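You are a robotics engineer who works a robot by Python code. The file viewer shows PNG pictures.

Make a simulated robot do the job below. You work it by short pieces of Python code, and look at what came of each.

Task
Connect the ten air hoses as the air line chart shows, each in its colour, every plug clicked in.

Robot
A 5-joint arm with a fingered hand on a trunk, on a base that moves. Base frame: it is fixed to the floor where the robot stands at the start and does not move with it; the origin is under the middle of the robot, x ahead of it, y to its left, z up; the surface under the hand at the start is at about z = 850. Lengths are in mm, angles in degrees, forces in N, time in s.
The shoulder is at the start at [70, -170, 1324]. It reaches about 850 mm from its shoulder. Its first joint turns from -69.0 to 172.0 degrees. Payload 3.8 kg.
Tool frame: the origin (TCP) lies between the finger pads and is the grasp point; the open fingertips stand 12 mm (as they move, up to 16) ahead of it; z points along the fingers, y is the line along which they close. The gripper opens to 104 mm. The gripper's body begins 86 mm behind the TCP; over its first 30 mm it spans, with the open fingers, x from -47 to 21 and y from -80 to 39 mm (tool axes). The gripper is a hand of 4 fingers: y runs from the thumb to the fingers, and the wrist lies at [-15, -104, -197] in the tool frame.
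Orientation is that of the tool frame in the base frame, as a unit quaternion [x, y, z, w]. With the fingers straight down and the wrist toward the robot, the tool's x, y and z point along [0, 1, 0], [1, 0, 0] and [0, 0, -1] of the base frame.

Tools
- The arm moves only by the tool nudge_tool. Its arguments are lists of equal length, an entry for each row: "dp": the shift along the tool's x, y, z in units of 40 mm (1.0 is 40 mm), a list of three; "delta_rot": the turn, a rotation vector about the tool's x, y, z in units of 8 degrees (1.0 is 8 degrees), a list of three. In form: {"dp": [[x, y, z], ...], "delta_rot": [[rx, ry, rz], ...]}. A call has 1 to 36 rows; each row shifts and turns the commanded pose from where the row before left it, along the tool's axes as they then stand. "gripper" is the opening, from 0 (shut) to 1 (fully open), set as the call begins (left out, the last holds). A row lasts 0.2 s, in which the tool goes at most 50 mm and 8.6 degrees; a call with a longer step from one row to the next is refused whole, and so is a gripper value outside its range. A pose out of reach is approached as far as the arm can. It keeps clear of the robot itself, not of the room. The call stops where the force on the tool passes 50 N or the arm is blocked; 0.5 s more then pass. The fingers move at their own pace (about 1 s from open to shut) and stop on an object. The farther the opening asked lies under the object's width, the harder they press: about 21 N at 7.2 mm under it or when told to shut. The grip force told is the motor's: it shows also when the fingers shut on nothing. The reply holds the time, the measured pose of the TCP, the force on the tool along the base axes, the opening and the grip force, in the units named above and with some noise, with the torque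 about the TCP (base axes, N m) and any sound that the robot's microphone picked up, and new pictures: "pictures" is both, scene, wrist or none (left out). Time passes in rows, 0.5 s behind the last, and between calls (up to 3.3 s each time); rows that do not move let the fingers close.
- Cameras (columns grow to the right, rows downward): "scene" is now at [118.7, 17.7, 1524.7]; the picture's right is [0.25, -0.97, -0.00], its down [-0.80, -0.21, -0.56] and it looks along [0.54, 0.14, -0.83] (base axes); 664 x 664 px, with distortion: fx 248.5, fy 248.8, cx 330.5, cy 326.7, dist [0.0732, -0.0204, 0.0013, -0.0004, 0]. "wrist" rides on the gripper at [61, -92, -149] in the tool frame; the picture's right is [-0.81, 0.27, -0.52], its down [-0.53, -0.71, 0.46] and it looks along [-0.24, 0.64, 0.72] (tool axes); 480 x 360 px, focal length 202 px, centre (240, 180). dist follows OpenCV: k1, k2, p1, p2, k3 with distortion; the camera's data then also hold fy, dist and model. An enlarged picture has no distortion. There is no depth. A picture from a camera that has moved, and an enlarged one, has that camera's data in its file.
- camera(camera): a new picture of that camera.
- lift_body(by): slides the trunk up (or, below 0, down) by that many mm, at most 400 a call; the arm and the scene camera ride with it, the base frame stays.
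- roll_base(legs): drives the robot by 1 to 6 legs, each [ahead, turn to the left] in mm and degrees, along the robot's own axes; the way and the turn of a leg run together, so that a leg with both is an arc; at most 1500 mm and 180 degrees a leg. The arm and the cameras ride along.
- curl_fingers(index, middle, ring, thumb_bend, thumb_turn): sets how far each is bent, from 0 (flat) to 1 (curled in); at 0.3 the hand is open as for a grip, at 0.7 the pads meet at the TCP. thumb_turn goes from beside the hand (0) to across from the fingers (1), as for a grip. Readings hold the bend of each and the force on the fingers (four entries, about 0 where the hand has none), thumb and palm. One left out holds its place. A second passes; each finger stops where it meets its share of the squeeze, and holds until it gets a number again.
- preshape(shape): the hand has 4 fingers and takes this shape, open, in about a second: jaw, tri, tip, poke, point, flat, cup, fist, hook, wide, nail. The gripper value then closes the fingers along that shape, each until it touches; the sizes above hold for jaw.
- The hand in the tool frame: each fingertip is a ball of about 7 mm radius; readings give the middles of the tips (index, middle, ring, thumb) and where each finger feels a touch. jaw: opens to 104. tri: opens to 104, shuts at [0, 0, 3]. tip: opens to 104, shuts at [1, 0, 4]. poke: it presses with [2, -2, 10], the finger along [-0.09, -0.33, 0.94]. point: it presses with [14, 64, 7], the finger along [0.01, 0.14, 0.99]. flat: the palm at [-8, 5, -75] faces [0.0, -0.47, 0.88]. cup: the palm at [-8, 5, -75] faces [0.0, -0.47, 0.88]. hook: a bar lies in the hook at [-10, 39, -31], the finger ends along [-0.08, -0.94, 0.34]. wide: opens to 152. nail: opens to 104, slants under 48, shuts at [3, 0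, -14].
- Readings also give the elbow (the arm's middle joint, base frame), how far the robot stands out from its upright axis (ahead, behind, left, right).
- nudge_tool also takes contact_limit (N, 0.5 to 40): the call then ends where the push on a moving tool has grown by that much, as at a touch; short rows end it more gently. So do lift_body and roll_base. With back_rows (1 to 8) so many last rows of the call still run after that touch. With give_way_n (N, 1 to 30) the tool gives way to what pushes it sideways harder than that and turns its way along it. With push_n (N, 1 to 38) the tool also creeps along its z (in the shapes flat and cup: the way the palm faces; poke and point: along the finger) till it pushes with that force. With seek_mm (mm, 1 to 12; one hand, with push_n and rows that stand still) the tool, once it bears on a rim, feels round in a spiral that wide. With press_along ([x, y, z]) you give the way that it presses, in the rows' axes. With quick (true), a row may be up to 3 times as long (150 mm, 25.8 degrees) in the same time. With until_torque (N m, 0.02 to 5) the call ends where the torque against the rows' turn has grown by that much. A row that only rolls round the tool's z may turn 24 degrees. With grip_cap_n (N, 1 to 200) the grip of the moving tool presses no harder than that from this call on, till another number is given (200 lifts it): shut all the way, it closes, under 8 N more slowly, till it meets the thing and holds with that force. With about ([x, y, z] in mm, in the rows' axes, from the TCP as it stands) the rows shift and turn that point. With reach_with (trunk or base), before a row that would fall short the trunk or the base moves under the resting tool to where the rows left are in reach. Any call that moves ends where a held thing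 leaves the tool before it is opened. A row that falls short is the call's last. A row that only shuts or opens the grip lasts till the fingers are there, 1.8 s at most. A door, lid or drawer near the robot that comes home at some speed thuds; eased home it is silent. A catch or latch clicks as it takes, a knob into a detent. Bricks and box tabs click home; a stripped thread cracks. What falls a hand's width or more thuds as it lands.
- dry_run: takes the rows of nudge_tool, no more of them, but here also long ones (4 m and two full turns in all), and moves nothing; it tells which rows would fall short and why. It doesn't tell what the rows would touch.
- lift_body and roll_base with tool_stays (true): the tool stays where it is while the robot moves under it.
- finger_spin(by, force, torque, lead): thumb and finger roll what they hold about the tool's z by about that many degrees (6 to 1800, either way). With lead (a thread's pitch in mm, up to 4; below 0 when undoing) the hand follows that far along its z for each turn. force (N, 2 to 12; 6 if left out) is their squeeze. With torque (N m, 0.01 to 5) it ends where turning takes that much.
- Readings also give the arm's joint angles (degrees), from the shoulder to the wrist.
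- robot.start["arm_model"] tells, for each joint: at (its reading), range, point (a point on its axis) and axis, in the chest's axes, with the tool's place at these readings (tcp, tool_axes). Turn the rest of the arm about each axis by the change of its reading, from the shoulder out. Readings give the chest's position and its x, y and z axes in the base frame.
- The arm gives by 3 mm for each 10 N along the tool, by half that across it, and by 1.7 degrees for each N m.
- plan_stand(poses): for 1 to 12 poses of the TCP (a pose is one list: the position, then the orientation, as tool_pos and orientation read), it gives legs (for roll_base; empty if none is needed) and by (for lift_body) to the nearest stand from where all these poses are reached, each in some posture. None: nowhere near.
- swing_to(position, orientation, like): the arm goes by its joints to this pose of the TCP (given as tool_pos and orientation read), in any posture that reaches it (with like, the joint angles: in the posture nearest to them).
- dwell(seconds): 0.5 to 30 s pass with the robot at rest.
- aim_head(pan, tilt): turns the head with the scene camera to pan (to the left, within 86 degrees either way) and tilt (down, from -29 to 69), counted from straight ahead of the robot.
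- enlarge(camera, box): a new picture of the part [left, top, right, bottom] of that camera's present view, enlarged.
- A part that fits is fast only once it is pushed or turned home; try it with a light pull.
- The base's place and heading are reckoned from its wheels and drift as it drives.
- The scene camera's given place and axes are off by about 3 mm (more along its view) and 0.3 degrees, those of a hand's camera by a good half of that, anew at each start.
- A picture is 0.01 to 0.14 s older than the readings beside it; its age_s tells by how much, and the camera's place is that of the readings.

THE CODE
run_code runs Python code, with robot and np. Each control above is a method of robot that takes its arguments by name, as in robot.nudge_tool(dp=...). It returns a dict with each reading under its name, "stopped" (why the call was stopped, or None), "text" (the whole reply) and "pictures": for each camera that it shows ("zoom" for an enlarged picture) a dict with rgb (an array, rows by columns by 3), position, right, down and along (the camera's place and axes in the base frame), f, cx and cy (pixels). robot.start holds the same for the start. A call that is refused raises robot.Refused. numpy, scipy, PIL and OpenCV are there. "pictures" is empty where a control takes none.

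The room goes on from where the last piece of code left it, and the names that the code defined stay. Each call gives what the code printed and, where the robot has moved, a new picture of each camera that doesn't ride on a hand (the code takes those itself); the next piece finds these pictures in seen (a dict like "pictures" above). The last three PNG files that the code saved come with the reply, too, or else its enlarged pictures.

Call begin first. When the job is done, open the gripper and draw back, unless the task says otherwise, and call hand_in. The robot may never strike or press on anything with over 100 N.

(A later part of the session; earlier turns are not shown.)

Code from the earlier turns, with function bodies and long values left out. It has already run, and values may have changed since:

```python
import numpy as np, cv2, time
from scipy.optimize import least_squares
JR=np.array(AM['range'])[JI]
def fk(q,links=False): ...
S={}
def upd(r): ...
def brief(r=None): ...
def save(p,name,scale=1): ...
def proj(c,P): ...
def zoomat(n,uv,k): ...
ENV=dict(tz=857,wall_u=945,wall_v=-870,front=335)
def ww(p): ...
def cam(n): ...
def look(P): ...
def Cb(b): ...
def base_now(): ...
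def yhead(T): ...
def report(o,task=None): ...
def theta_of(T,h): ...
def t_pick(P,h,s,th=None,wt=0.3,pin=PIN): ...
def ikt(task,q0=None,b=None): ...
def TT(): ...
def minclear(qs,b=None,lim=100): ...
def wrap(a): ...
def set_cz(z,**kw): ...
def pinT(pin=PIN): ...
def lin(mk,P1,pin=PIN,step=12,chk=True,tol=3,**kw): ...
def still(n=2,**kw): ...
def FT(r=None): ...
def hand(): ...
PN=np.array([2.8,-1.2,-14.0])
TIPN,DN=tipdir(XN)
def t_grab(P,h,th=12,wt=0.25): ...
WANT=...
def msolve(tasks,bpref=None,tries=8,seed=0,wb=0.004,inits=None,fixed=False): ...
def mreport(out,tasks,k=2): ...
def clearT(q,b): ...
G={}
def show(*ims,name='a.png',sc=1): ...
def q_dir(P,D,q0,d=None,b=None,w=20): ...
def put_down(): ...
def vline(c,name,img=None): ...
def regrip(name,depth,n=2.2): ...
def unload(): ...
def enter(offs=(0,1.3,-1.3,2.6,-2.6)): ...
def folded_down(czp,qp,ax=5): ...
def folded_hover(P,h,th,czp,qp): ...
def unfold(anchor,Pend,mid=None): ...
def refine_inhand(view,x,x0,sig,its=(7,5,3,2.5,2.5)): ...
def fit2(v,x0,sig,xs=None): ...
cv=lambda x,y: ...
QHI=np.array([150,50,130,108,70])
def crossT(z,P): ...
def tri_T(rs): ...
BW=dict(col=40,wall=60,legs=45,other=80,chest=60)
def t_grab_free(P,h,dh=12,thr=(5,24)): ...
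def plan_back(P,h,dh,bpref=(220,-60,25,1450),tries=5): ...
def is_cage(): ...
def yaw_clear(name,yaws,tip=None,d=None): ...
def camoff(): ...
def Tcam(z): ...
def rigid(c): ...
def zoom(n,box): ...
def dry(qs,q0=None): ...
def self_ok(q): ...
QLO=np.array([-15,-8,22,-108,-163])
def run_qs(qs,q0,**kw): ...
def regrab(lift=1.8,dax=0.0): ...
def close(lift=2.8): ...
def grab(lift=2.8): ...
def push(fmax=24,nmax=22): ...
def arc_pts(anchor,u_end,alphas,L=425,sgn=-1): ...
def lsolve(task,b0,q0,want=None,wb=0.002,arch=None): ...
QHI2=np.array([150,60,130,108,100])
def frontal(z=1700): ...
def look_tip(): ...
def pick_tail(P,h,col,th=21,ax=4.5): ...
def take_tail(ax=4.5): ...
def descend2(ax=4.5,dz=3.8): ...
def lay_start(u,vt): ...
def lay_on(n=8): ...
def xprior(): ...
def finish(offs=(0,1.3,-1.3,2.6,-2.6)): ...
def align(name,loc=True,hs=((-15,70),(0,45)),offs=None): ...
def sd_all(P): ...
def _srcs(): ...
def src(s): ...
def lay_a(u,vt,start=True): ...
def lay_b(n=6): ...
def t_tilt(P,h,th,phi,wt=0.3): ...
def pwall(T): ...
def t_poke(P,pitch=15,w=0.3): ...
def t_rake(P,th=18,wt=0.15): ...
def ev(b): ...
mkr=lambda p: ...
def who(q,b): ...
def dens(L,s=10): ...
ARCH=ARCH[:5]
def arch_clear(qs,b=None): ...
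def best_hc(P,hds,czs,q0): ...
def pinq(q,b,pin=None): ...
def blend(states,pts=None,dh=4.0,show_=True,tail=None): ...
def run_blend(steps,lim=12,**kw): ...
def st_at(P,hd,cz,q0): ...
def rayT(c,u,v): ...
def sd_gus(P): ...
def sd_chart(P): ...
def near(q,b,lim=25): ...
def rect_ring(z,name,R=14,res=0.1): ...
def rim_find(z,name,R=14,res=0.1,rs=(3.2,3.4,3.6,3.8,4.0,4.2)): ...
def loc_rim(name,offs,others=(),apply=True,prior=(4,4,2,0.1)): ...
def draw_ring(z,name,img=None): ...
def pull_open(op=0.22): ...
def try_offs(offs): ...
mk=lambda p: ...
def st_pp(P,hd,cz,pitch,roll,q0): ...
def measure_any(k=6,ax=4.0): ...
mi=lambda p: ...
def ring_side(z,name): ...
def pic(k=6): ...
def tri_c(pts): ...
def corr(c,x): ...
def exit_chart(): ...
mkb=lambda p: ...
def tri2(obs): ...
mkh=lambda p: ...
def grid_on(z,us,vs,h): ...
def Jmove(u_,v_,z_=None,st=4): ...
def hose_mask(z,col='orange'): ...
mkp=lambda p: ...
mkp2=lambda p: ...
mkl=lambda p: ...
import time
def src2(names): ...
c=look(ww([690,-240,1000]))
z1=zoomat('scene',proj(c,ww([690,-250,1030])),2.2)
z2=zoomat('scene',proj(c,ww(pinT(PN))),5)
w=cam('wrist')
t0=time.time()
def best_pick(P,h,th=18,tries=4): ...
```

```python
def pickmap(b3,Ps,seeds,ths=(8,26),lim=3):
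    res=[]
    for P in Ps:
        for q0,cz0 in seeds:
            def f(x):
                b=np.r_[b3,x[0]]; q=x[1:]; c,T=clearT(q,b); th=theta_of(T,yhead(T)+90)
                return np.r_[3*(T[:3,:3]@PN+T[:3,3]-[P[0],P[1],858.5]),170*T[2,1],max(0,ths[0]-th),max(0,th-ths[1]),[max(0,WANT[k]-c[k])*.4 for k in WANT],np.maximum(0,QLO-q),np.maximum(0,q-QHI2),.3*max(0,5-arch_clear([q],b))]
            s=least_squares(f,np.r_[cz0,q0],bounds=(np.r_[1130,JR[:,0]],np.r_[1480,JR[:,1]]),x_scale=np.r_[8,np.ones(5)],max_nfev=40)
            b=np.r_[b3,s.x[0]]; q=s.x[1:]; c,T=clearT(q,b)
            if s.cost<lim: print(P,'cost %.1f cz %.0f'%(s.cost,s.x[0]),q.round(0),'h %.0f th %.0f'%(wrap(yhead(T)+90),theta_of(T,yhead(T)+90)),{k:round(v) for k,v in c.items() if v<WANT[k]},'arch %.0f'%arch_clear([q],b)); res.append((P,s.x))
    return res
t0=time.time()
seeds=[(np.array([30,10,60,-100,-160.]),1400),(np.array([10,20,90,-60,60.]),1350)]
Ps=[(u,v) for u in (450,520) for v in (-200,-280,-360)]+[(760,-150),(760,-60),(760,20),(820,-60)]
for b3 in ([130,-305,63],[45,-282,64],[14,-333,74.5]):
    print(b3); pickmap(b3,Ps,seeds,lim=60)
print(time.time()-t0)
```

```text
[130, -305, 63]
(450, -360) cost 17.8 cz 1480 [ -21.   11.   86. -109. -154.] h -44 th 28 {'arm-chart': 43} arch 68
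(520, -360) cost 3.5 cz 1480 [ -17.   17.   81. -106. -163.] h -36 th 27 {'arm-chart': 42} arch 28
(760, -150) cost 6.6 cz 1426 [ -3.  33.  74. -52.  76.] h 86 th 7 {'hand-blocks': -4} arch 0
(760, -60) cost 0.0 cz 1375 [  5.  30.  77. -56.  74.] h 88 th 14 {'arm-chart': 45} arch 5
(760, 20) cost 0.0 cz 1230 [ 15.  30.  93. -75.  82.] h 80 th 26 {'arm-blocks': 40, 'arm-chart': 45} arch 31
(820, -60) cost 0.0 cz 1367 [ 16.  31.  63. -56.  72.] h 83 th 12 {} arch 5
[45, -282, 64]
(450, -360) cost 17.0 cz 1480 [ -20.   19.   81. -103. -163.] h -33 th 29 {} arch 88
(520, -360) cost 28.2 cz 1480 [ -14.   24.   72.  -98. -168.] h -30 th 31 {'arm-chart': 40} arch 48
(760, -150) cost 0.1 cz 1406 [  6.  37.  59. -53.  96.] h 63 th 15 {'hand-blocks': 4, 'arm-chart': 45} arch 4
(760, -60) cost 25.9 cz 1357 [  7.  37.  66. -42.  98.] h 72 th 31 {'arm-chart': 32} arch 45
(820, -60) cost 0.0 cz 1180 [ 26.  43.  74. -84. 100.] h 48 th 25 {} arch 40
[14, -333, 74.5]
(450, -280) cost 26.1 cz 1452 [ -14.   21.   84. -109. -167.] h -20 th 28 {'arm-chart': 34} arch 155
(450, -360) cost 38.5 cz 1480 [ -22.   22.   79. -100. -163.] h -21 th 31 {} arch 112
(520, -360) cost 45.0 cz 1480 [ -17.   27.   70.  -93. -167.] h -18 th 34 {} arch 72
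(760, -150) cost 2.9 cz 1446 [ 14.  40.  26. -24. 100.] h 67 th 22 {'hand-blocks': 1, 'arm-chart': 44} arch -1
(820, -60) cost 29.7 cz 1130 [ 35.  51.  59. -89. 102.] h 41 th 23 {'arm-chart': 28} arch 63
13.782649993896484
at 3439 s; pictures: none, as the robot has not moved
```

```python
T=TT(); print('yh',yhead(T),T[:3,:3].round(2))
b=base_now()
sts=[]
q=S['q']
for P,hd in (((740,-130,1160),46),((790,-40,1170),52),((800,0,1260),56),((800,-20,1380),60)):
    bb=b.copy(); bb[2]=hd
    q,e,d=q_dir(np.array(P,float),[0,0,-1],q,d=G['d'],b=bb,w=8); print(P,q.round(0),e,d,minclear([q],bb),round(arch_clear([q],bb)),'yh %.0f'%yhead(Cb(bb)@fk(q)))
    sts.append((hd,b[3],q))
steps=blend(sts)
```

```text
yh 139.1665341671243 [[-0.1  -0.76  0.65]
 [-0.17  0.65  0.74]
 [-0.98 -0.03 -0.19]]
(740, -130, 1160) [ -5.  26. 112. -27. -59.] 0.0 [ 0.  0. -1.] {} 88 yh 96
(790, -40, 1170) [  8.  24.  99. -28. -61.] 0.0 [ 0.  0. -1.] {'arm-chart': 85, 'hand-chart': 86} 79 yh 97
(800, 0, 1260) [ 16.  29. 105. -45. -57.] 0.0 [ 0.  0. -1.] {} 87 yh 95
(800, -20, 1380) [ 24.  40. 117. -70. -48.] 0.0 [-0. -0. -1.] {} 106 yh 86
44 1480 [-24.  50. 112.   9. -40.] P [ 692. -197. 1176.] d [ 0.   0.1 -1. ] mid [ 694. -207. 1176.] {} 41 | {} 41 
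45 1480 [-15.  36. 113.  -9. -50.] P [ 716. -163. 1168.] d [ 0.1  0.1 -1. ] mid [ 718. -174. 1168.] {} 52 | {} 57 
46 1480 [ -5.  26. 112. -27. -59.] P [ 740. -130. 1160.] d [ 0.  0. -1.] mid [ 743. -141. 1160.] {} 83 | {} 88 
49 1480 [  1.  25. 106. -28. -60.] P [ 765.  -85. 1165.] d [ 0.  0. -1.] mid [ 776. -119. 1165.] {} 82 | {} 88 
52 1480 [  8.  24.  99. -28. -61.] P [ 790.  -40. 1170.] d [ 0.  0. -1.] mid [ 803.  -75. 1170.] {} 83 | {} 79 
54 1480 [ 11.  27. 103. -36. -59.] P [ 795.  -20. 1215.] d [ 0. -0. -1.] mid [ 805.  -43. 1215.] {} 78 | {} 78 
56 1480 [ 16.  29. 105. -45. -57.] P [ 800.    0. 1260.] d [ 0.  0. -1.] mid [ 810.  -24. 1260.] {} 85 | {} 87 
57 1480 [ 18.  33. 110. -53. -54.] P [ 800.   -7. 1300.] d [ 0. -0. -1.] mid [ 807.  -22. 1300.] {} 97 | {} 98 
59 1480 [ 21.  37. 114. -62. -51.] P [ 800.  -13. 1340.] d [ 0. -0. -1.] mid [ 807.  -29. 1340.] {} 108 | {} 107 
60 1480 [ 24.  40. 117. -70. -48.] P [ 800.  -20. 1380.] d [-0. -0. -1.] mid [ 806.  -36. 1380.] {} 106 | {} 106
at 3439 s; pictures: none, as the robot has not moved
```

```python
b=base_now(); q=S['q']; sts=[]
for P in ((740,-130,1160),(785,-50,1165)):
    q,e,d=q_dir(np.array(P,float),[0,0,-1],q,d=G['d'],b=b,w=8); print(P,q.round(0),e,d,minclear([q]),round(arch_clear([q])),'yh %.0f'%yhead(Cb(b)@fk(q))); sts.append((b[2],b[3],q))
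steps=blend(sts,show_=False)
run_blend(steps,contact_limit=3); brief(); hand()
c=look(ww([730,-180,1000]))
z1=zoomat('scene',proj(c,ww([750,-160,1020])),3.2); w=cam('wrist')
save(z1,'a.png'); save(w,'b.png',1.5)
```

```text
(740, -130, 1160) [ -2.  18. 111. -30. -67.] 0.0 [ 0.  0. -1.] {'hand-chart': 95} 93 yh 93
(785, -50, 1165) [ 13.   9.  95. -29. -77.] 0.0 [ 0. -0. -1.] {'arm-chart': 68, 'hand-chart': 71, 'self': 56} 107 yh 92
t 3454.3 p [755.2, 273.4, 1163.5] q [ 13.4   8.5  94.9 -28.7 -76.8] F [0.0, 0.1, 0.4] w 4.4 ff 4.1 base [240.4, -229.8, 66.1] cz 1479.4 stop None
   >> touch: [[3.9, 3.6, -6.9], -, -, [3.0, -9.7, -9.3]] | joints allow a turn about the tool's z of: [0.0, 0.0]
w 4.4 ff 4.1 fF [6.3, 0.1, 0.0, 0.0, 6.7, 0.1] tips [2.8, 8.9, -12.7] [2.7, -13.7, -13.6]
at 3455 s; pictures: scene, a.png, b.png
```

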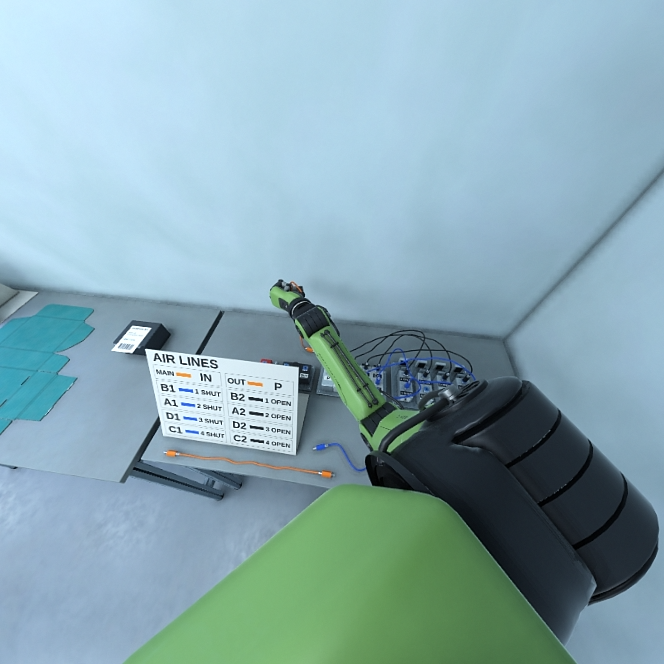

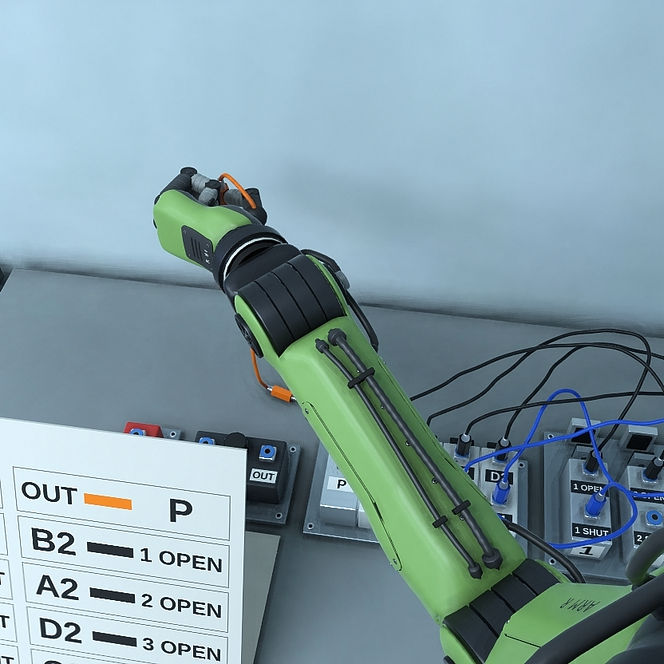

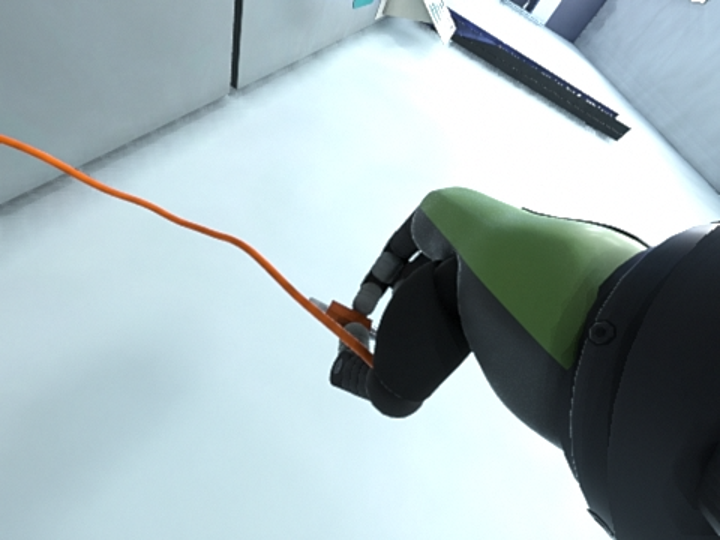

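```python
Ps=[(u,v) for u in (770,800,830) for v in (-150,-120,-90,-60)]
seeds=[(np.array([14,40,30,-30,100.]),1440),(np.array([25,45,60,-70,100.]),1250)]
r_=pickmap([14,-333,74.5],Ps,seeds,lim=20)
print('now'); r_=pickmap([129,-306,43],[(800,-120),(800,-80),(820,-40)],[(np.array([10,20,90,-60,60.]),1350)],lim=100)
print('now55'); r_=pickmap([129,-306,58],[(800,-120),(800,-80),(820,-40)],[(np.array([10,20,90,-60,60.]),1350)],lim=100)
```

```text
(770, -150) cost 2.6 cz 1440 [ 17.  40.  22. -22. 100.] h 66 th 23 {'arm-chart': 44} arch -2
(770, -150) cost 2.6 cz 1440 [ 17.  40.  22. -22. 100.] h 66 th 23 {'arm-chart': 44} arch -2
(770, -120) cost 4.0 cz 1429 [ 16.  40.  25. -18. 101.] h 70 th 28 {'hand-blocks': 3, 'arm-chart': 40} arch 13
(770, -120) cost 4.0 cz 1429 [ 16.  40.  25. -18. 101.] h 70 th 28 {'hand-blocks': 3, 'arm-chart': 40} arch 13
(800, -150) cost 10.3 cz 1407 [ 20.  42.  21. -27. 102.] h 60 th 24 {'arm-blocks': 39, 'arm-chart': 40} arch -3
(800, -150) cost 9.5 cz 1130 [  41.   55.   49. -107.  101.] h 22 th 6 {'arm-chart': 37} arch 18
(800, -120) cost 15.4 cz 1398 [ 20.  42.  24. -23. 102.] h 64 th 28 {'arm-blocks': 39, 'arm-chart': 36} arch 11
(800, -120) cost 15.4 cz 1398 [ 20.  42.  24. -23. 102.] h 64 th 28 {'arm-blocks': 39, 'arm-chart': 36} arch 11
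(830, -150) cost 18.5 cz 1367 [ 25.  45.  21. -32. 103.] h 54 th 25 {'arm-chart': 38} arch -3
(830, -150) cost 0.3 cz 1130 [ 42.  56.  46. -98. 100.] h 26 th 11 {'arm-chart': 43} arch 14
(830, -120) cost 5.4 cz 1130 [ 40.  54.  50. -95. 100.] h 31 th 14 {'arm-chart': 37} arch 40
(830, -90) cost 14.1 cz 1130 [ 38.  53.  54. -91. 101.] h 36 th 19 {'arm-chart': 33} arch 53
now
(800, -120) cost 12.2 cz 1306 [ 23.  16.  76. -65.  38.] h 96 th 8 {} arch -11
(800, -80) cost 0.0 cz 1319 [ 26.  13.  69. -57.  43.] h 93 th 15 {} arch 5
(820, -40) cost 0.0 cz 1278 [ 30.  12.  67. -55.  53.] h 86 th 26 {'arm-blocks': 40} arch 6
now55
(800, -120) cost 0.0 cz 1403 [ 12.  28.  64. -51.  63.] h 88 th 8 {} arch 5
(800, -80) cost 4.0 cz 1291 [ 13.  31.  84. -71.  78.] h 76 th 17 {} arch -4
(820, -40) cost 1.3 cz 1295 [ 17.  28.  76. -59.  80.] h 77 th 26 {} arch -0
at 3455 s; pictures: none, as the robot has not moved
```

```python
b=base_now(); 
def q_pickat(P,b,q0,th=18):
    def task(T): return np.r_[T[:3,:3]@PN+T[:3,3]-P,57*T[2,1],0.05*(theta_of(T,yhead(T)+90)-th)]
    q,e=ikt(task,np.array(q0,float),b); T=Cb(b)@fk(q); return q,e,wrap(yhead(T)+90),theta_of(T,yhead(T)+90)
sts=[]
for P,hd,cz in (((805,-40,1020),48,1440),((805,-45,905),48,1340)):
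    bb=b.copy(); bb[2:]=hd,cz; q,e,h,th=q_pickat(np.array(P,float),bb,[28,12,68,-56,48]); print(q.round(0),e,h,th); sts.append((hd,cz,q))
steps=blend(sts)
```

```text
[ 27.  17.  73. -63.  51.] 2.054460603080162e-13 90.19474408747442 17.999999999999982
[ 26.  17.  72. -60.  52.] 4.919685912180563e-13 90.09103879748477 17.9999999999995
44 1473 [ 15.  10.  93. -34. -56.] P [ 789.  -48. 1140.] d [-0.3  0.2 -0.9] mid [ 793.  -58. 1146.] {} 99 | {} 96 
45 1467 [ 17.  12.  91. -40. -34.] P [ 792.  -46. 1116.] d [-0.5  0.4 -0.8] mid [ 796.  -56. 1122.] {} 89 | {} 85 
45 1460 [ 19.  14.  88. -46. -13.] P [ 795.  -45. 1092.] d [-0.5  0.6 -0.5] mid [ 799.  -55. 1098.] {} 81 | {} 78 
46 1453 [ 22.  15.  84. -52.   9.] P [ 799.  -43. 1068.] d [-0.5  0.8 -0.3] mid [ 802.  -53. 1074.] {} 76 | {} 73 
47 1447 [ 24.  16.  79. -57.  30.] P [ 802.  -42. 1044.] d [-0.3  1.  -0. ] mid [ 806.  -52. 1051.] {} 74 | {} 70 
48 1440 [ 27.  17.  73. -63.  51.] P [ 805.  -40. 1020.] d [0.  1.  0.1] mid [ 809.  -50. 1027.] {} 73 | {} 69 
48 1407 [ 27.  17.  73. -62.  51.] P [805. -42. 982.] d [0.  1.  0.1] mid [ 805.  -42. 1015.] {} 69 | {'arm-chart': 43} 44 
48 1373 [ 26.  17.  72. -61.  52.] P [805. -43. 943.] d [0.  1.  0.1] mid [805. -43. 977.] {'arm-chart': 43} 43 | {'arm-chart': 39} 24 
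48 1340 [ 26.  17.  72. -60.  52.] P [805. -45. 905.] d [0.  1.  0.1] mid [805. -45. 938.] {'arm-chart': 39} 24 | {} 15
at 3455 s; pictures: none, as the robot has not moved
```

```python
run_blend(steps); brief(); hand()
c=look(ww([760,-80,900]))
z1=zoomat('scene',proj(c,ww([770,-80,920])),4); w=cam('wrist')
save(z1,'a.png'); save(w,'b.png',1.5)
```

```text
t 3478.7 p [758.3, 281.3, 890.9] q [ 26.1  16.6  71.5 -60.4  51.5] F [0.0, 0.0, 0.1] w 4.4 ff 4.6 base [241.1, -229.8, 71.1] cz 1340.2 stop None
   >> touch: [[4.6, 4.0, -8.1], -, -, [3.5, -9.2, -8.6]]
w 4.4 ff 4.6 fF [6.4, 0.0, 0.0, 0.1, 6.9, 0.0] tips [2.8, 8.9, -12.7] [2.7, -13.7, -13.6]
at 3480 s; pictures: scene, a.png, b.png
```

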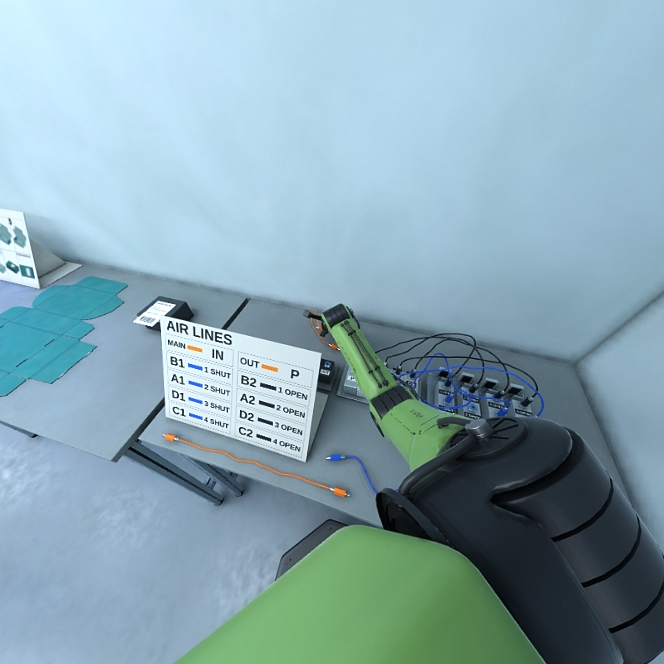

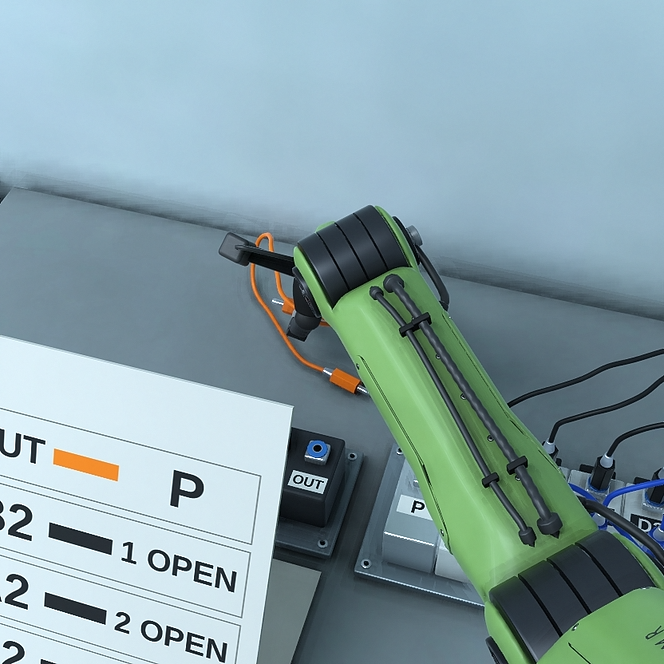

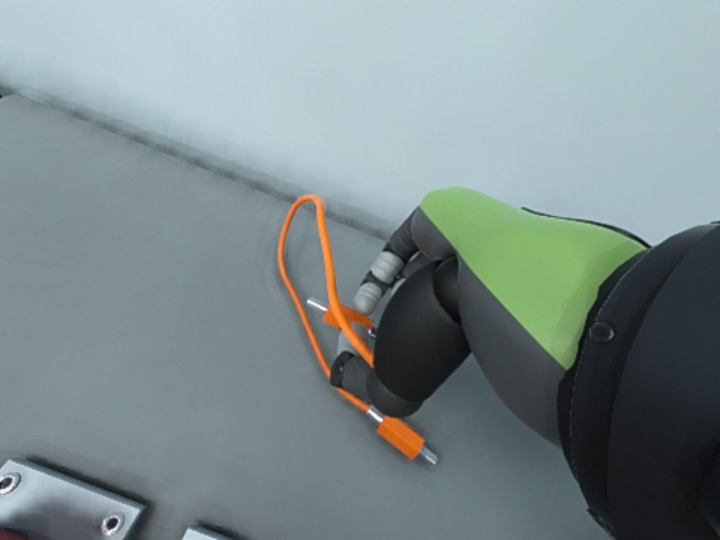

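```python
h_=wrap(yhead(TT())+90); G.update(h=h_,th=18)
mk=lambda p:t_pick(p,h_,1,18,wt=0.03,pin=PN); G['mk']=mk
P0=pinT(PN); print(P0,h_)
lin(mk,[P0[0]+18,P0[1]+5,875],pin=PN,tol=6,contact_limit=3); print(pinT(PN),S['r']['stopped'])
lin(mk,[P0[0]+18,P0[1]+5,857],pin=PN,step=1.5,contact_limit=2.0,chk=False,tol=6); print(pinT(PN),FT(),S['r']['stopped'])
still(5,gripper=0.3); hand(); w1=cam('wrist')
still(5,gripper=0.7); hand(); w2=cam('wrist'); print(FT())
show(w1,w2,sc=1.4)
```

```text
[803.96 -45.16 904.87] 90.16165806688173
[821.84 -40.75 874.55] None
[822.71 -38.17 864.35] [0.61 1.15 0.7 ] stopped in row 11: the force on the tool changed by as much as was asked; the commanded pose now lies on the row's line, as far along as the tool got
w 32.5 ff 0.1 fF [0.0, 0.1, 0.0, 0.0, 0.0, 0.0] tips [2.2, 23.9, -14.2] [3.5, -23.9, -14.5]
w 71.5 ff 0.1 fF [5.2, 0.1, 0.1, 0.1, 10.3, 0.0] tips [0.8, 40.4, 3.3] [2.0, -43.6, 2.8]
[ 0.42 -1.73 15.03]
at 3489 s; pictures: scene, a.png
```

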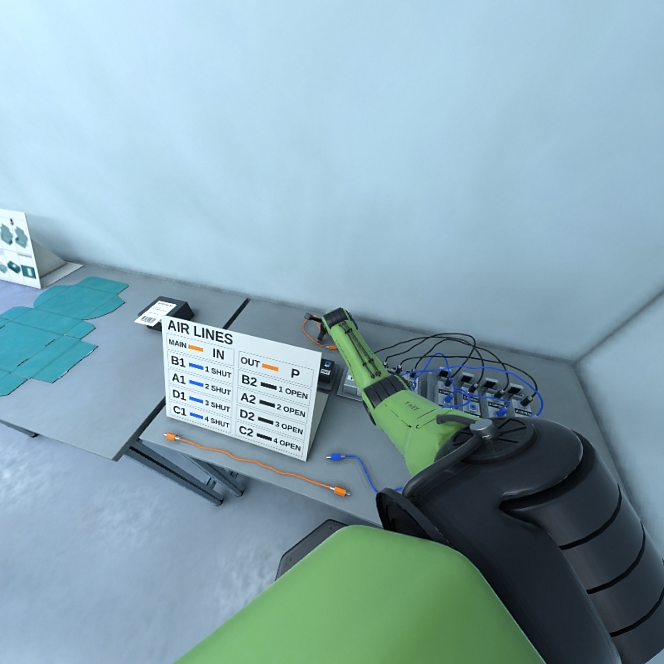

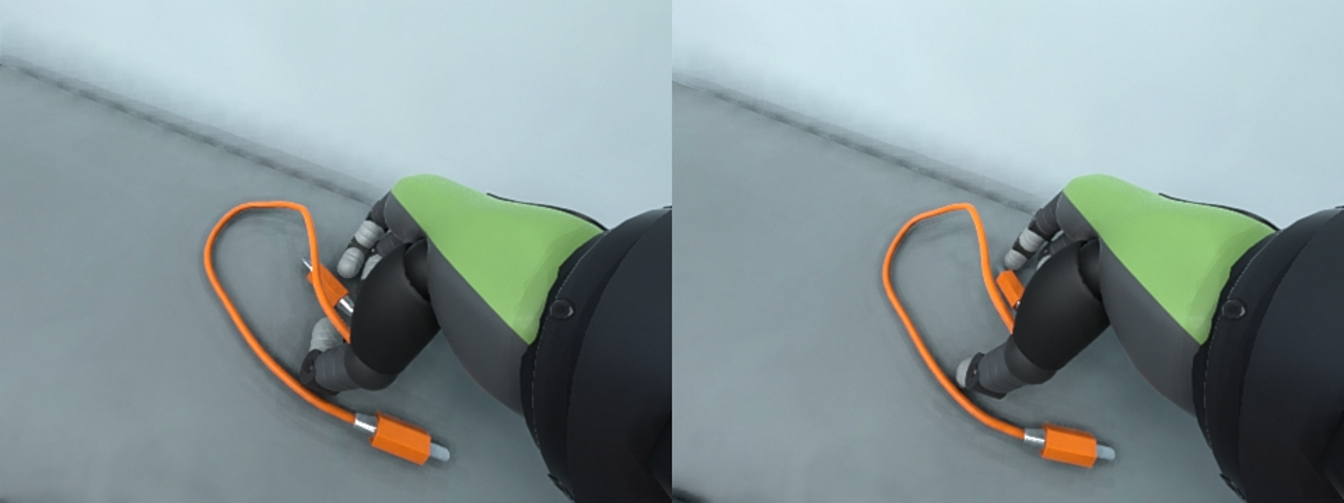

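```python
P0=pinT(PN)
lin(mk,P0+[0,0,14],pin=PN,step=4,chk=False,tol=6); still(2); print(FT())
lin(mk,P0+[0,-10,70],pin=PN,step=8,chk=False,tol=8,contact_limit=3); still(2); print(FT(),S['r']['stopped']); w1=cam('wrist')
c=cam('scene'); z1=zoomat('scene',proj(c,ww([790,-60,880])),6)
save(w1,'a.png',1.5); save(z1,'b.png')
```

```text
t 3490.9 p [771.8, 293.1, 862.9] q [ 30.1  16.1  59.3 -52.2  51.1] F [0.5, -0.5, 0.6] w 72.3 ff 0.1 base [241.1, -229.9, 71.1] cz 1340.2 stop None
   >> joints allow a turn about the tool's z of: [0.0, 0.0]
Traceback (most recent call last):
  File "code439", line 2, in <module>
    lin(mk,P0+[0,0,14],pin=PN,step=4,chk=False,tol=6); still(2); print(FT())
    ~~~^^^^^^^^^^^^^^^^^^^^^^^^^^^^^^^^^^^^^^^^^^^^^^
RuntimeError: move fell short by 14
at 3491 s; pictures: scene
```

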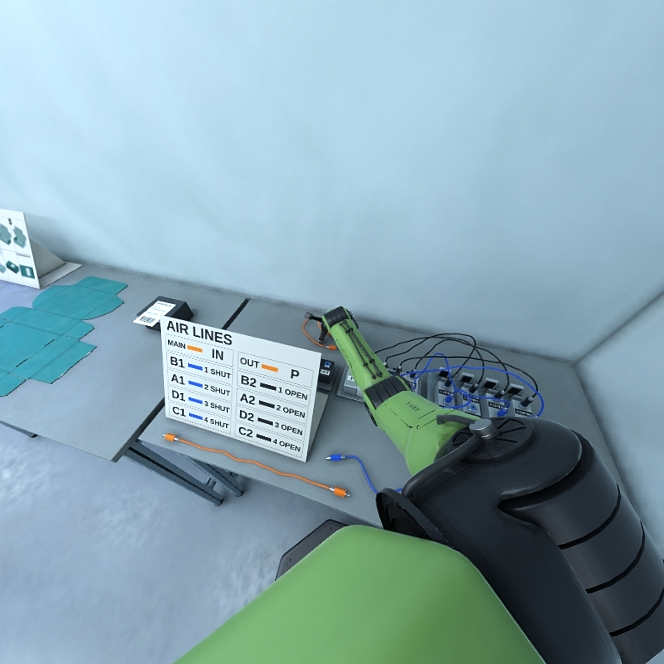

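```python
P0=pinT(PN); print(P0)
lin(mk,P0+[0,-10,60],pin=PN,step=8,chk=False,tol=8,contact_limit=3); still(2); print(FT(),S['r']['stopped']); w1=cam('wrist')
c=cam('scene'); z1=zoomat('scene',proj(c,ww([790,-60,880])),6)
save(w1,'a.png',1.5); save(z1,'b.png')
```

```text
[821.94 -38.14 877.47]
[0.39 0.09 0.03] None
at 3495 s; pictures: scene, a.png, b.png
```

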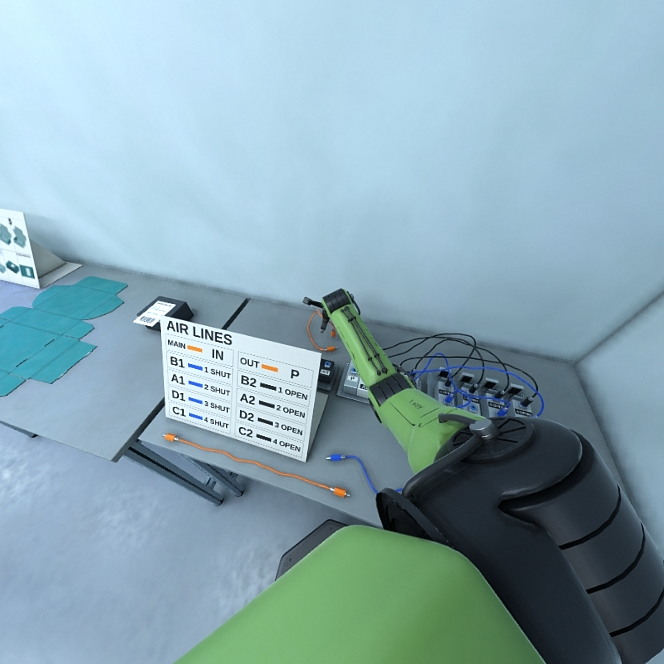

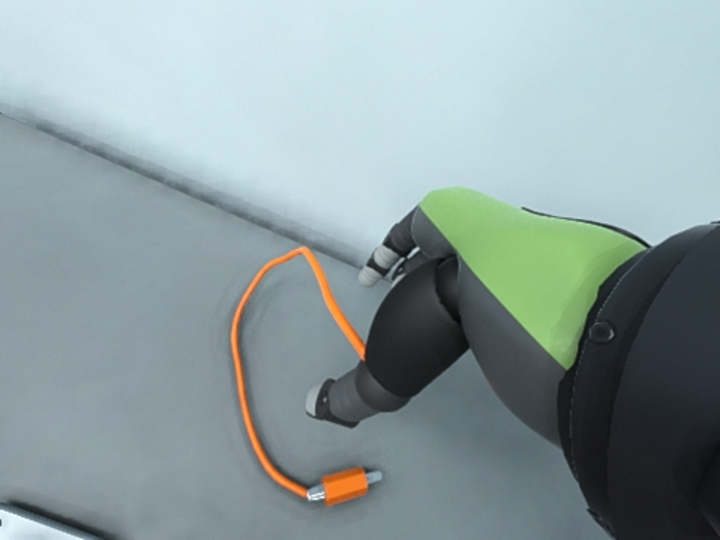

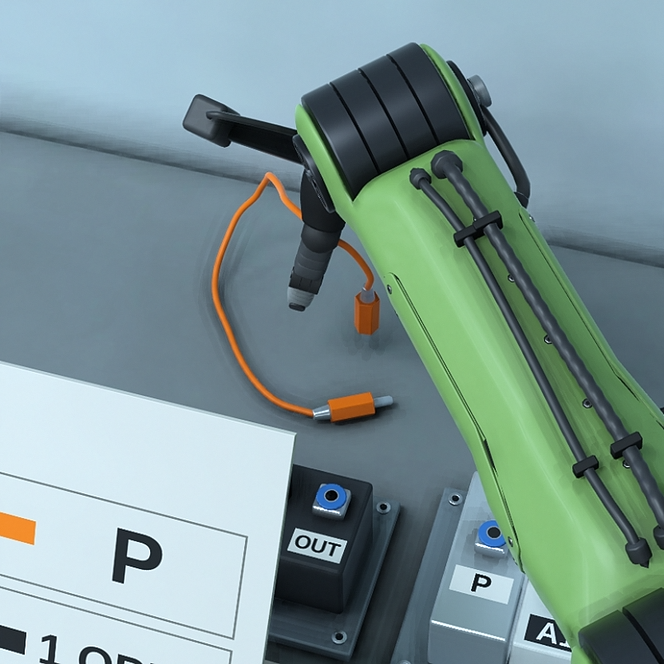

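```python
set_cz(S['C'][2,3]+70,contact_limit=3); still(2); print(FT(),S['r']['stopped'],pinT(PN)); w1=cam('wrist')
c=cam('scene'); z1=zoomat('scene',proj(c,ww([800,-50,900])),6)
save(w1,'a.png',1.5); save(z1,'b.png')
```

```text
[-0.43  0.32  0.27] None [ 823.27  -48.69 1005.94]
at 3500 s; pictures: scene, a.png, b.png
```

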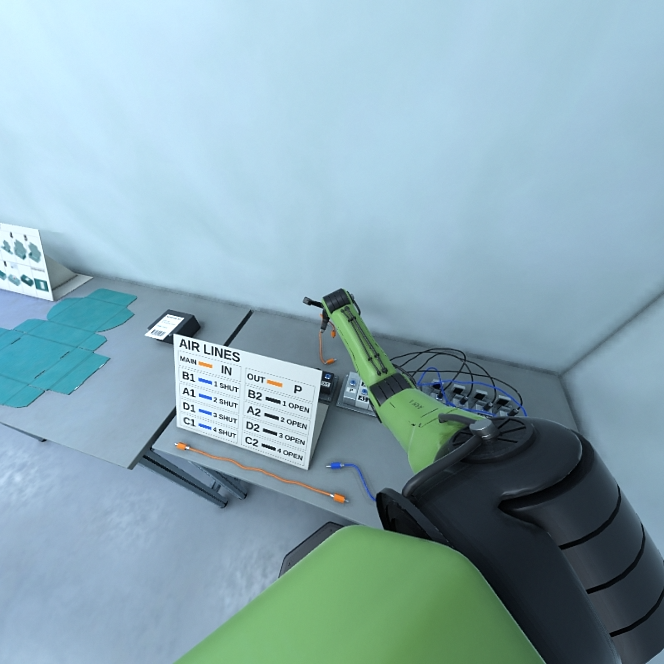

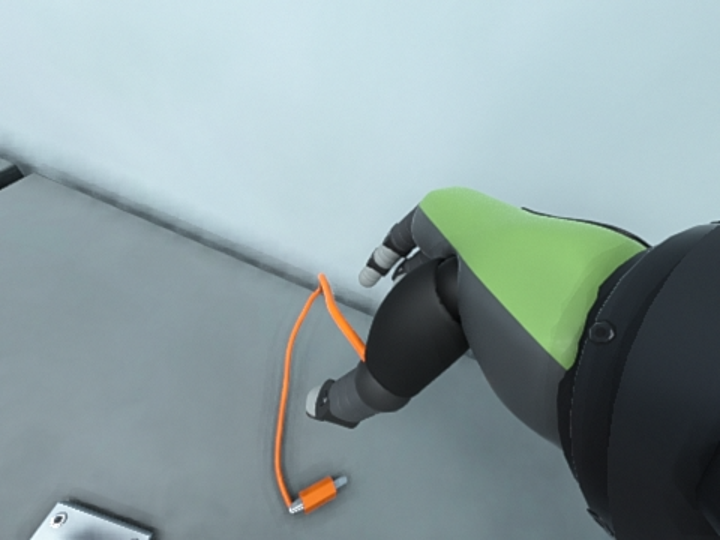

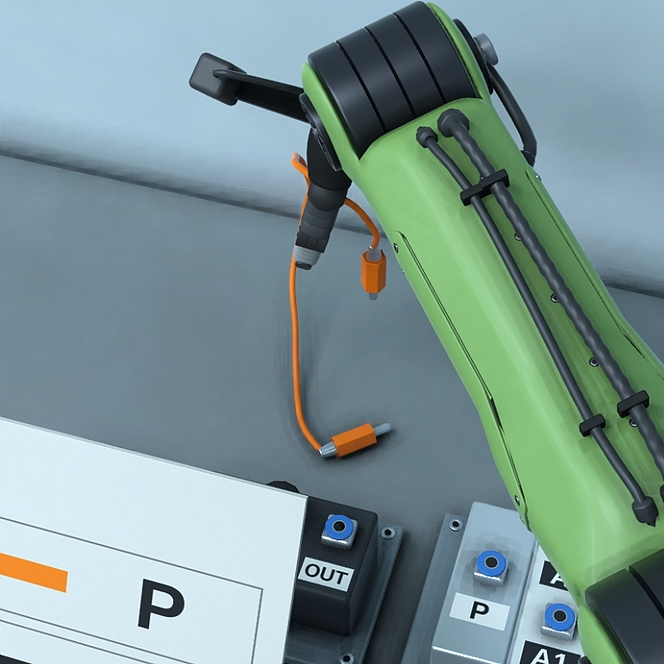

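```python
print(S['r']['bend'])
set_cz(S['C'][2,3]-85,contact_limit=3); still(2); print(FT(),S['r']['stopped'],pinT(PN))
still(6,gripper=1.0); print(S['r']['bend'],S['r']['fingertips']); w1=cam('wrist')
c=cam('scene'); z1=zoomat('scene',proj(c,ww([800,-50,900])),6)
save(w1,'a.png',1.5); save(z1,'b.png')
```

```text
[0.42, 0.93, 0.95, 0.42, 0.99]
[ 0.02  0.33 -0.14] None [823.63 -48.16 921.74]
[0.32, 0.93, 0.95, 0.34, 1.0] [[-1.0, 58.2, 2.1], [-9.2, -4.1, -46.8], [-24.4, -7.3, -55.8], [2.2, -55.2, 2.1]]
at 3513 s; pictures: scene, a.png, b.png
```

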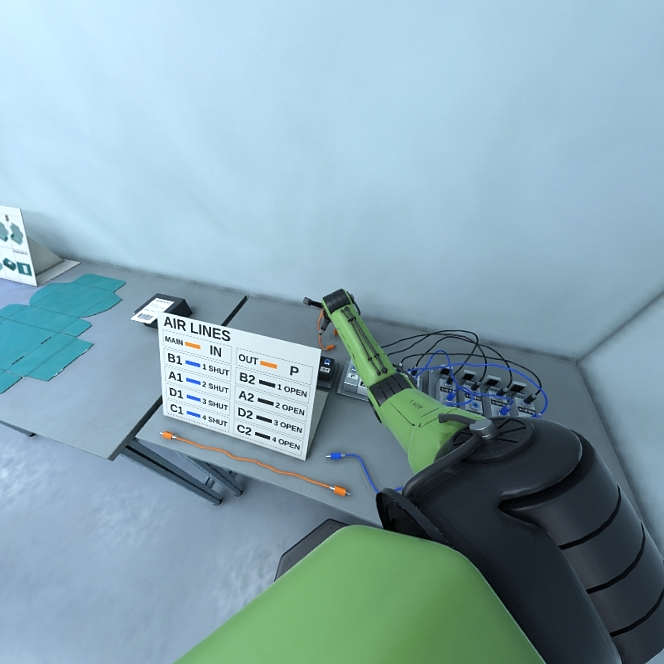

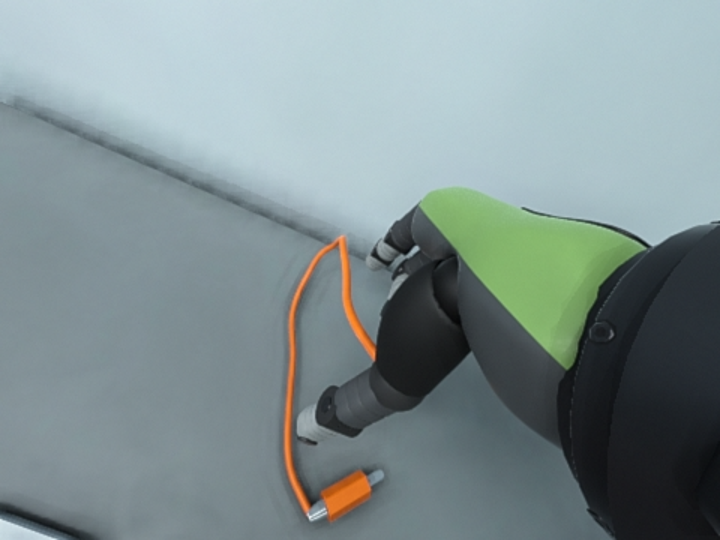

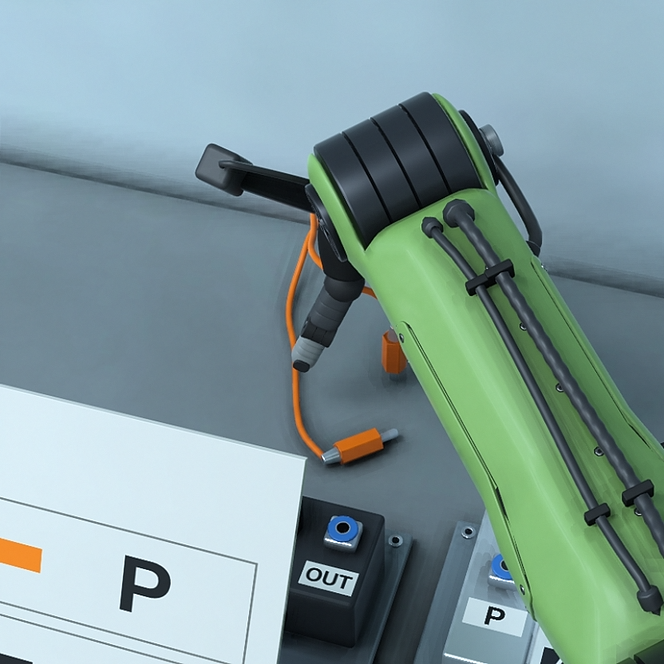

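```python
set_cz(S['C'][2,3]+20,contact_limit=3)
r=upd(robot.curl_fingers(thumb_bend=0.05)); print(S['r']['bend'],S['r']['fingertips'],FT()); w1=cam('wrist')
c=cam('scene'); z1=zoomat('scene',proj(c,ww([800,-50,900])),6)
save(w1,'a.png',1.5); save(z1,'b.png')
```

```text
[0.32, 0.93, 0.95, 0.09, 0.9] [[-1.0, 58.2, 2.1], [-9.2, -4.1, -46.8], [-24.4, -7.3, -55.8], [11.8, -77.3, -5.8]] [-0.23 -0.12  0.02]
at 3518 s; pictures: scene, a.png, b.png
```

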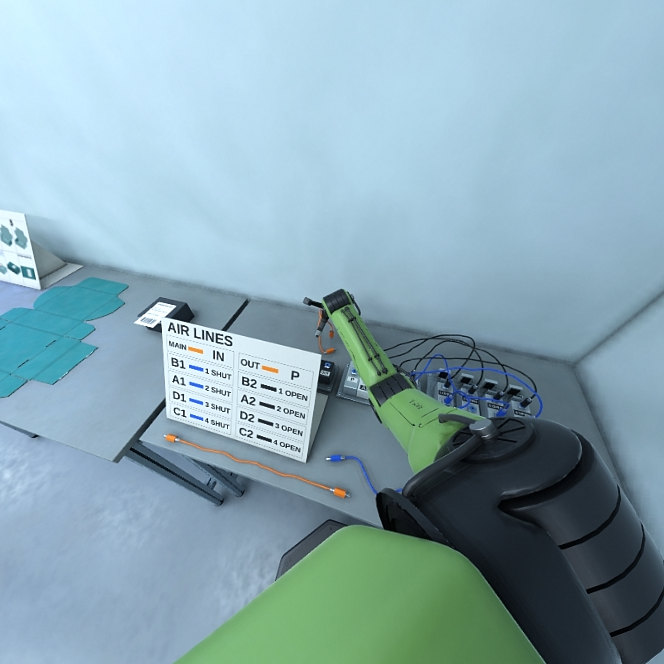

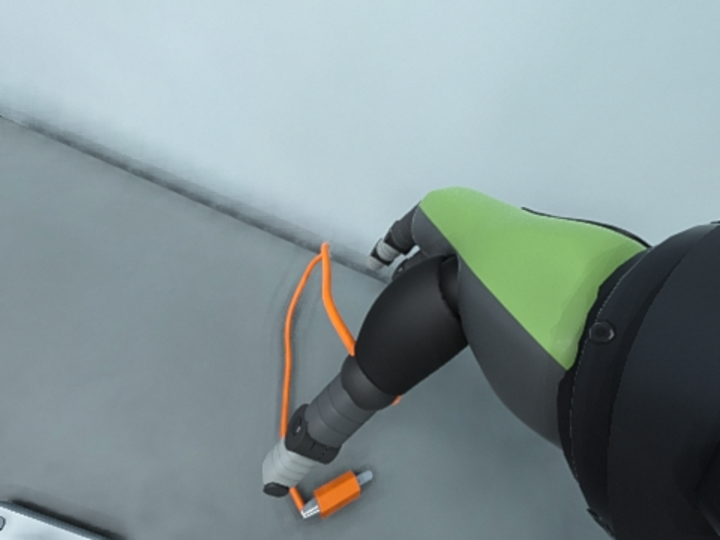

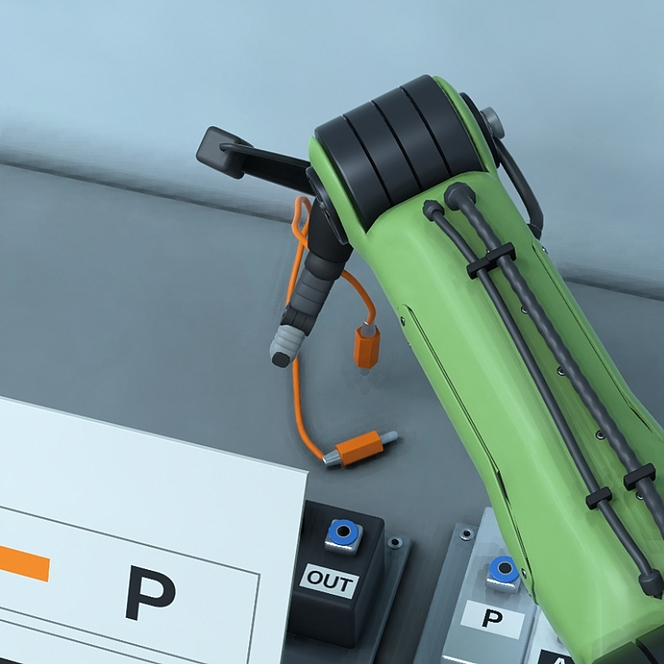

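```python
zw=zoomat('wrist',(240,240),3); 
c=cam('scene'); T=TT(); Pk=T[:3]@np.array([5,-50,-55,1.]); print(Pk)
zs=zoomat('scene',proj(c,ww(Pk)),12)
save(zw,'a.png',1.5); save(zs,'b.png'); print(zw['rgb'].shape,zs['rgb'].shape)
print(S['r']['text'])
```

```text
[774.36 -58.1  981.36]
(360, 480, 3) (664, 664, 3)
time_s: 3518.0
tool_pos: [777.7, 282.3, 926.4]
orientation: [0.544, 0.829, 0.07, -0.109]
force: [-0.2, -0.1, 0.1]
mean force: [-0.16, -0.2, 0.02]
ft_torque: [-0.02, -0.01, -0.02]
width: 120.6
finger_force: 0.0
shape: fingers
bend: [0.32, 0.93, 0.95, 0.09, 0.9]
finger forces: [0.0, 0.1, 0.1, 0.1, 0.0, 0.0]
fingertips: [[-1.0, 58.2, 2.1], [-9.2, -4.1, -46.8], [-24.4, -7.3, -55.8], [11.8, -77.3, -5.8]]
joint angles: [30.1, 18.0, 0.0, 71.4, 0.0, -66.1, 48.8]
elbow: [582.4, -70.9, 1082.1]
trunk travel left (down, up): [-798.0, 142.0]
robot x, y, heading: [241.1, -229.9, 71.1]
stands out: [707.0, 272.0, 309.0, 414.0]
chest position: [240.1, -229.1, 1345.9]
chest axes: [[0.3206, 0.9472, -0.0001], [-0.9472, 0.3206, 0.0002], [0.0002, 0.0, 1.0]]
head pan, tilt: [-30.9, 47.0]
at 3518 s; pictures: a.png, b.png
```

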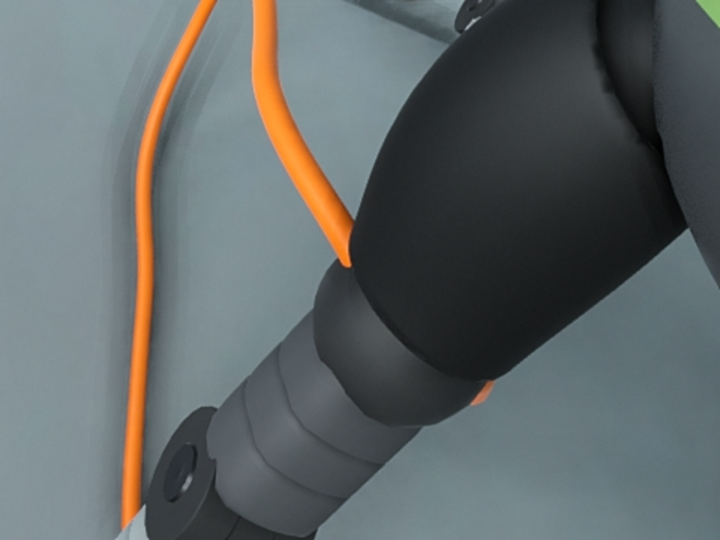

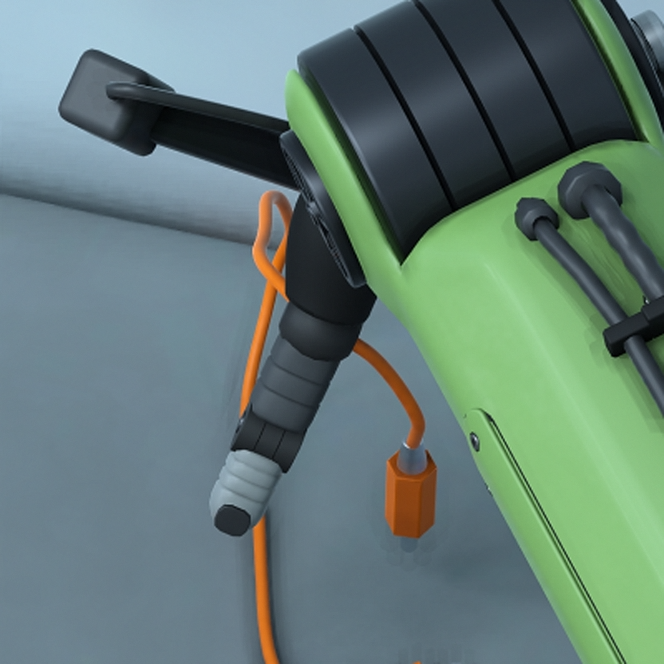

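```python
ims=[]
for kw in (dict(thumb_bend=0.0),dict(thumb_bend=0.7),dict(thumb_bend=0.95)):
    r=upd(robot.curl_fingers(**kw)); print(kw,S['r']['bend'],S['r']['fingertips'][3],S['r']['finger forces'],FT()); 
    c=cam('scene'); ims.append(zoomat('scene',proj(c,ww([790,-55,930])),8)); ims.append(cam('wrist'))
show(*ims[0::2],name='a.png',sc=1.3); show(*ims[1::2],name='b.png')
```

```text
{'thumb_bend': 0.0} [0.32, 0.93, 0.95, 0.06, 0.9] [9.1, -76.8, -6.2] [0.0, 0.0, 0.0, 0.1, 0.0, 0.0] [ 0.14 -0.08 -0.37]
{'thumb_bend': 0.7} [0.32, 0.93, 0.95, 0.35, 0.91] [16.8, -34.7, 6.1] [0.0, 0.0, 0.0, 0.0, 0.0, 0.0] [ 0.04  0.01 -0.07]
{'thumb_bend': 0.95} [0.32, 0.93, 0.95, 0.88, 0.9] [15.7, 15.4, -8.8] [0.0, 0.0, 0.1, 0.0, 0.1, 0.1] [0.03 0.04 0.03]
at 3522 s; pictures: scene, a.png, b.png
```

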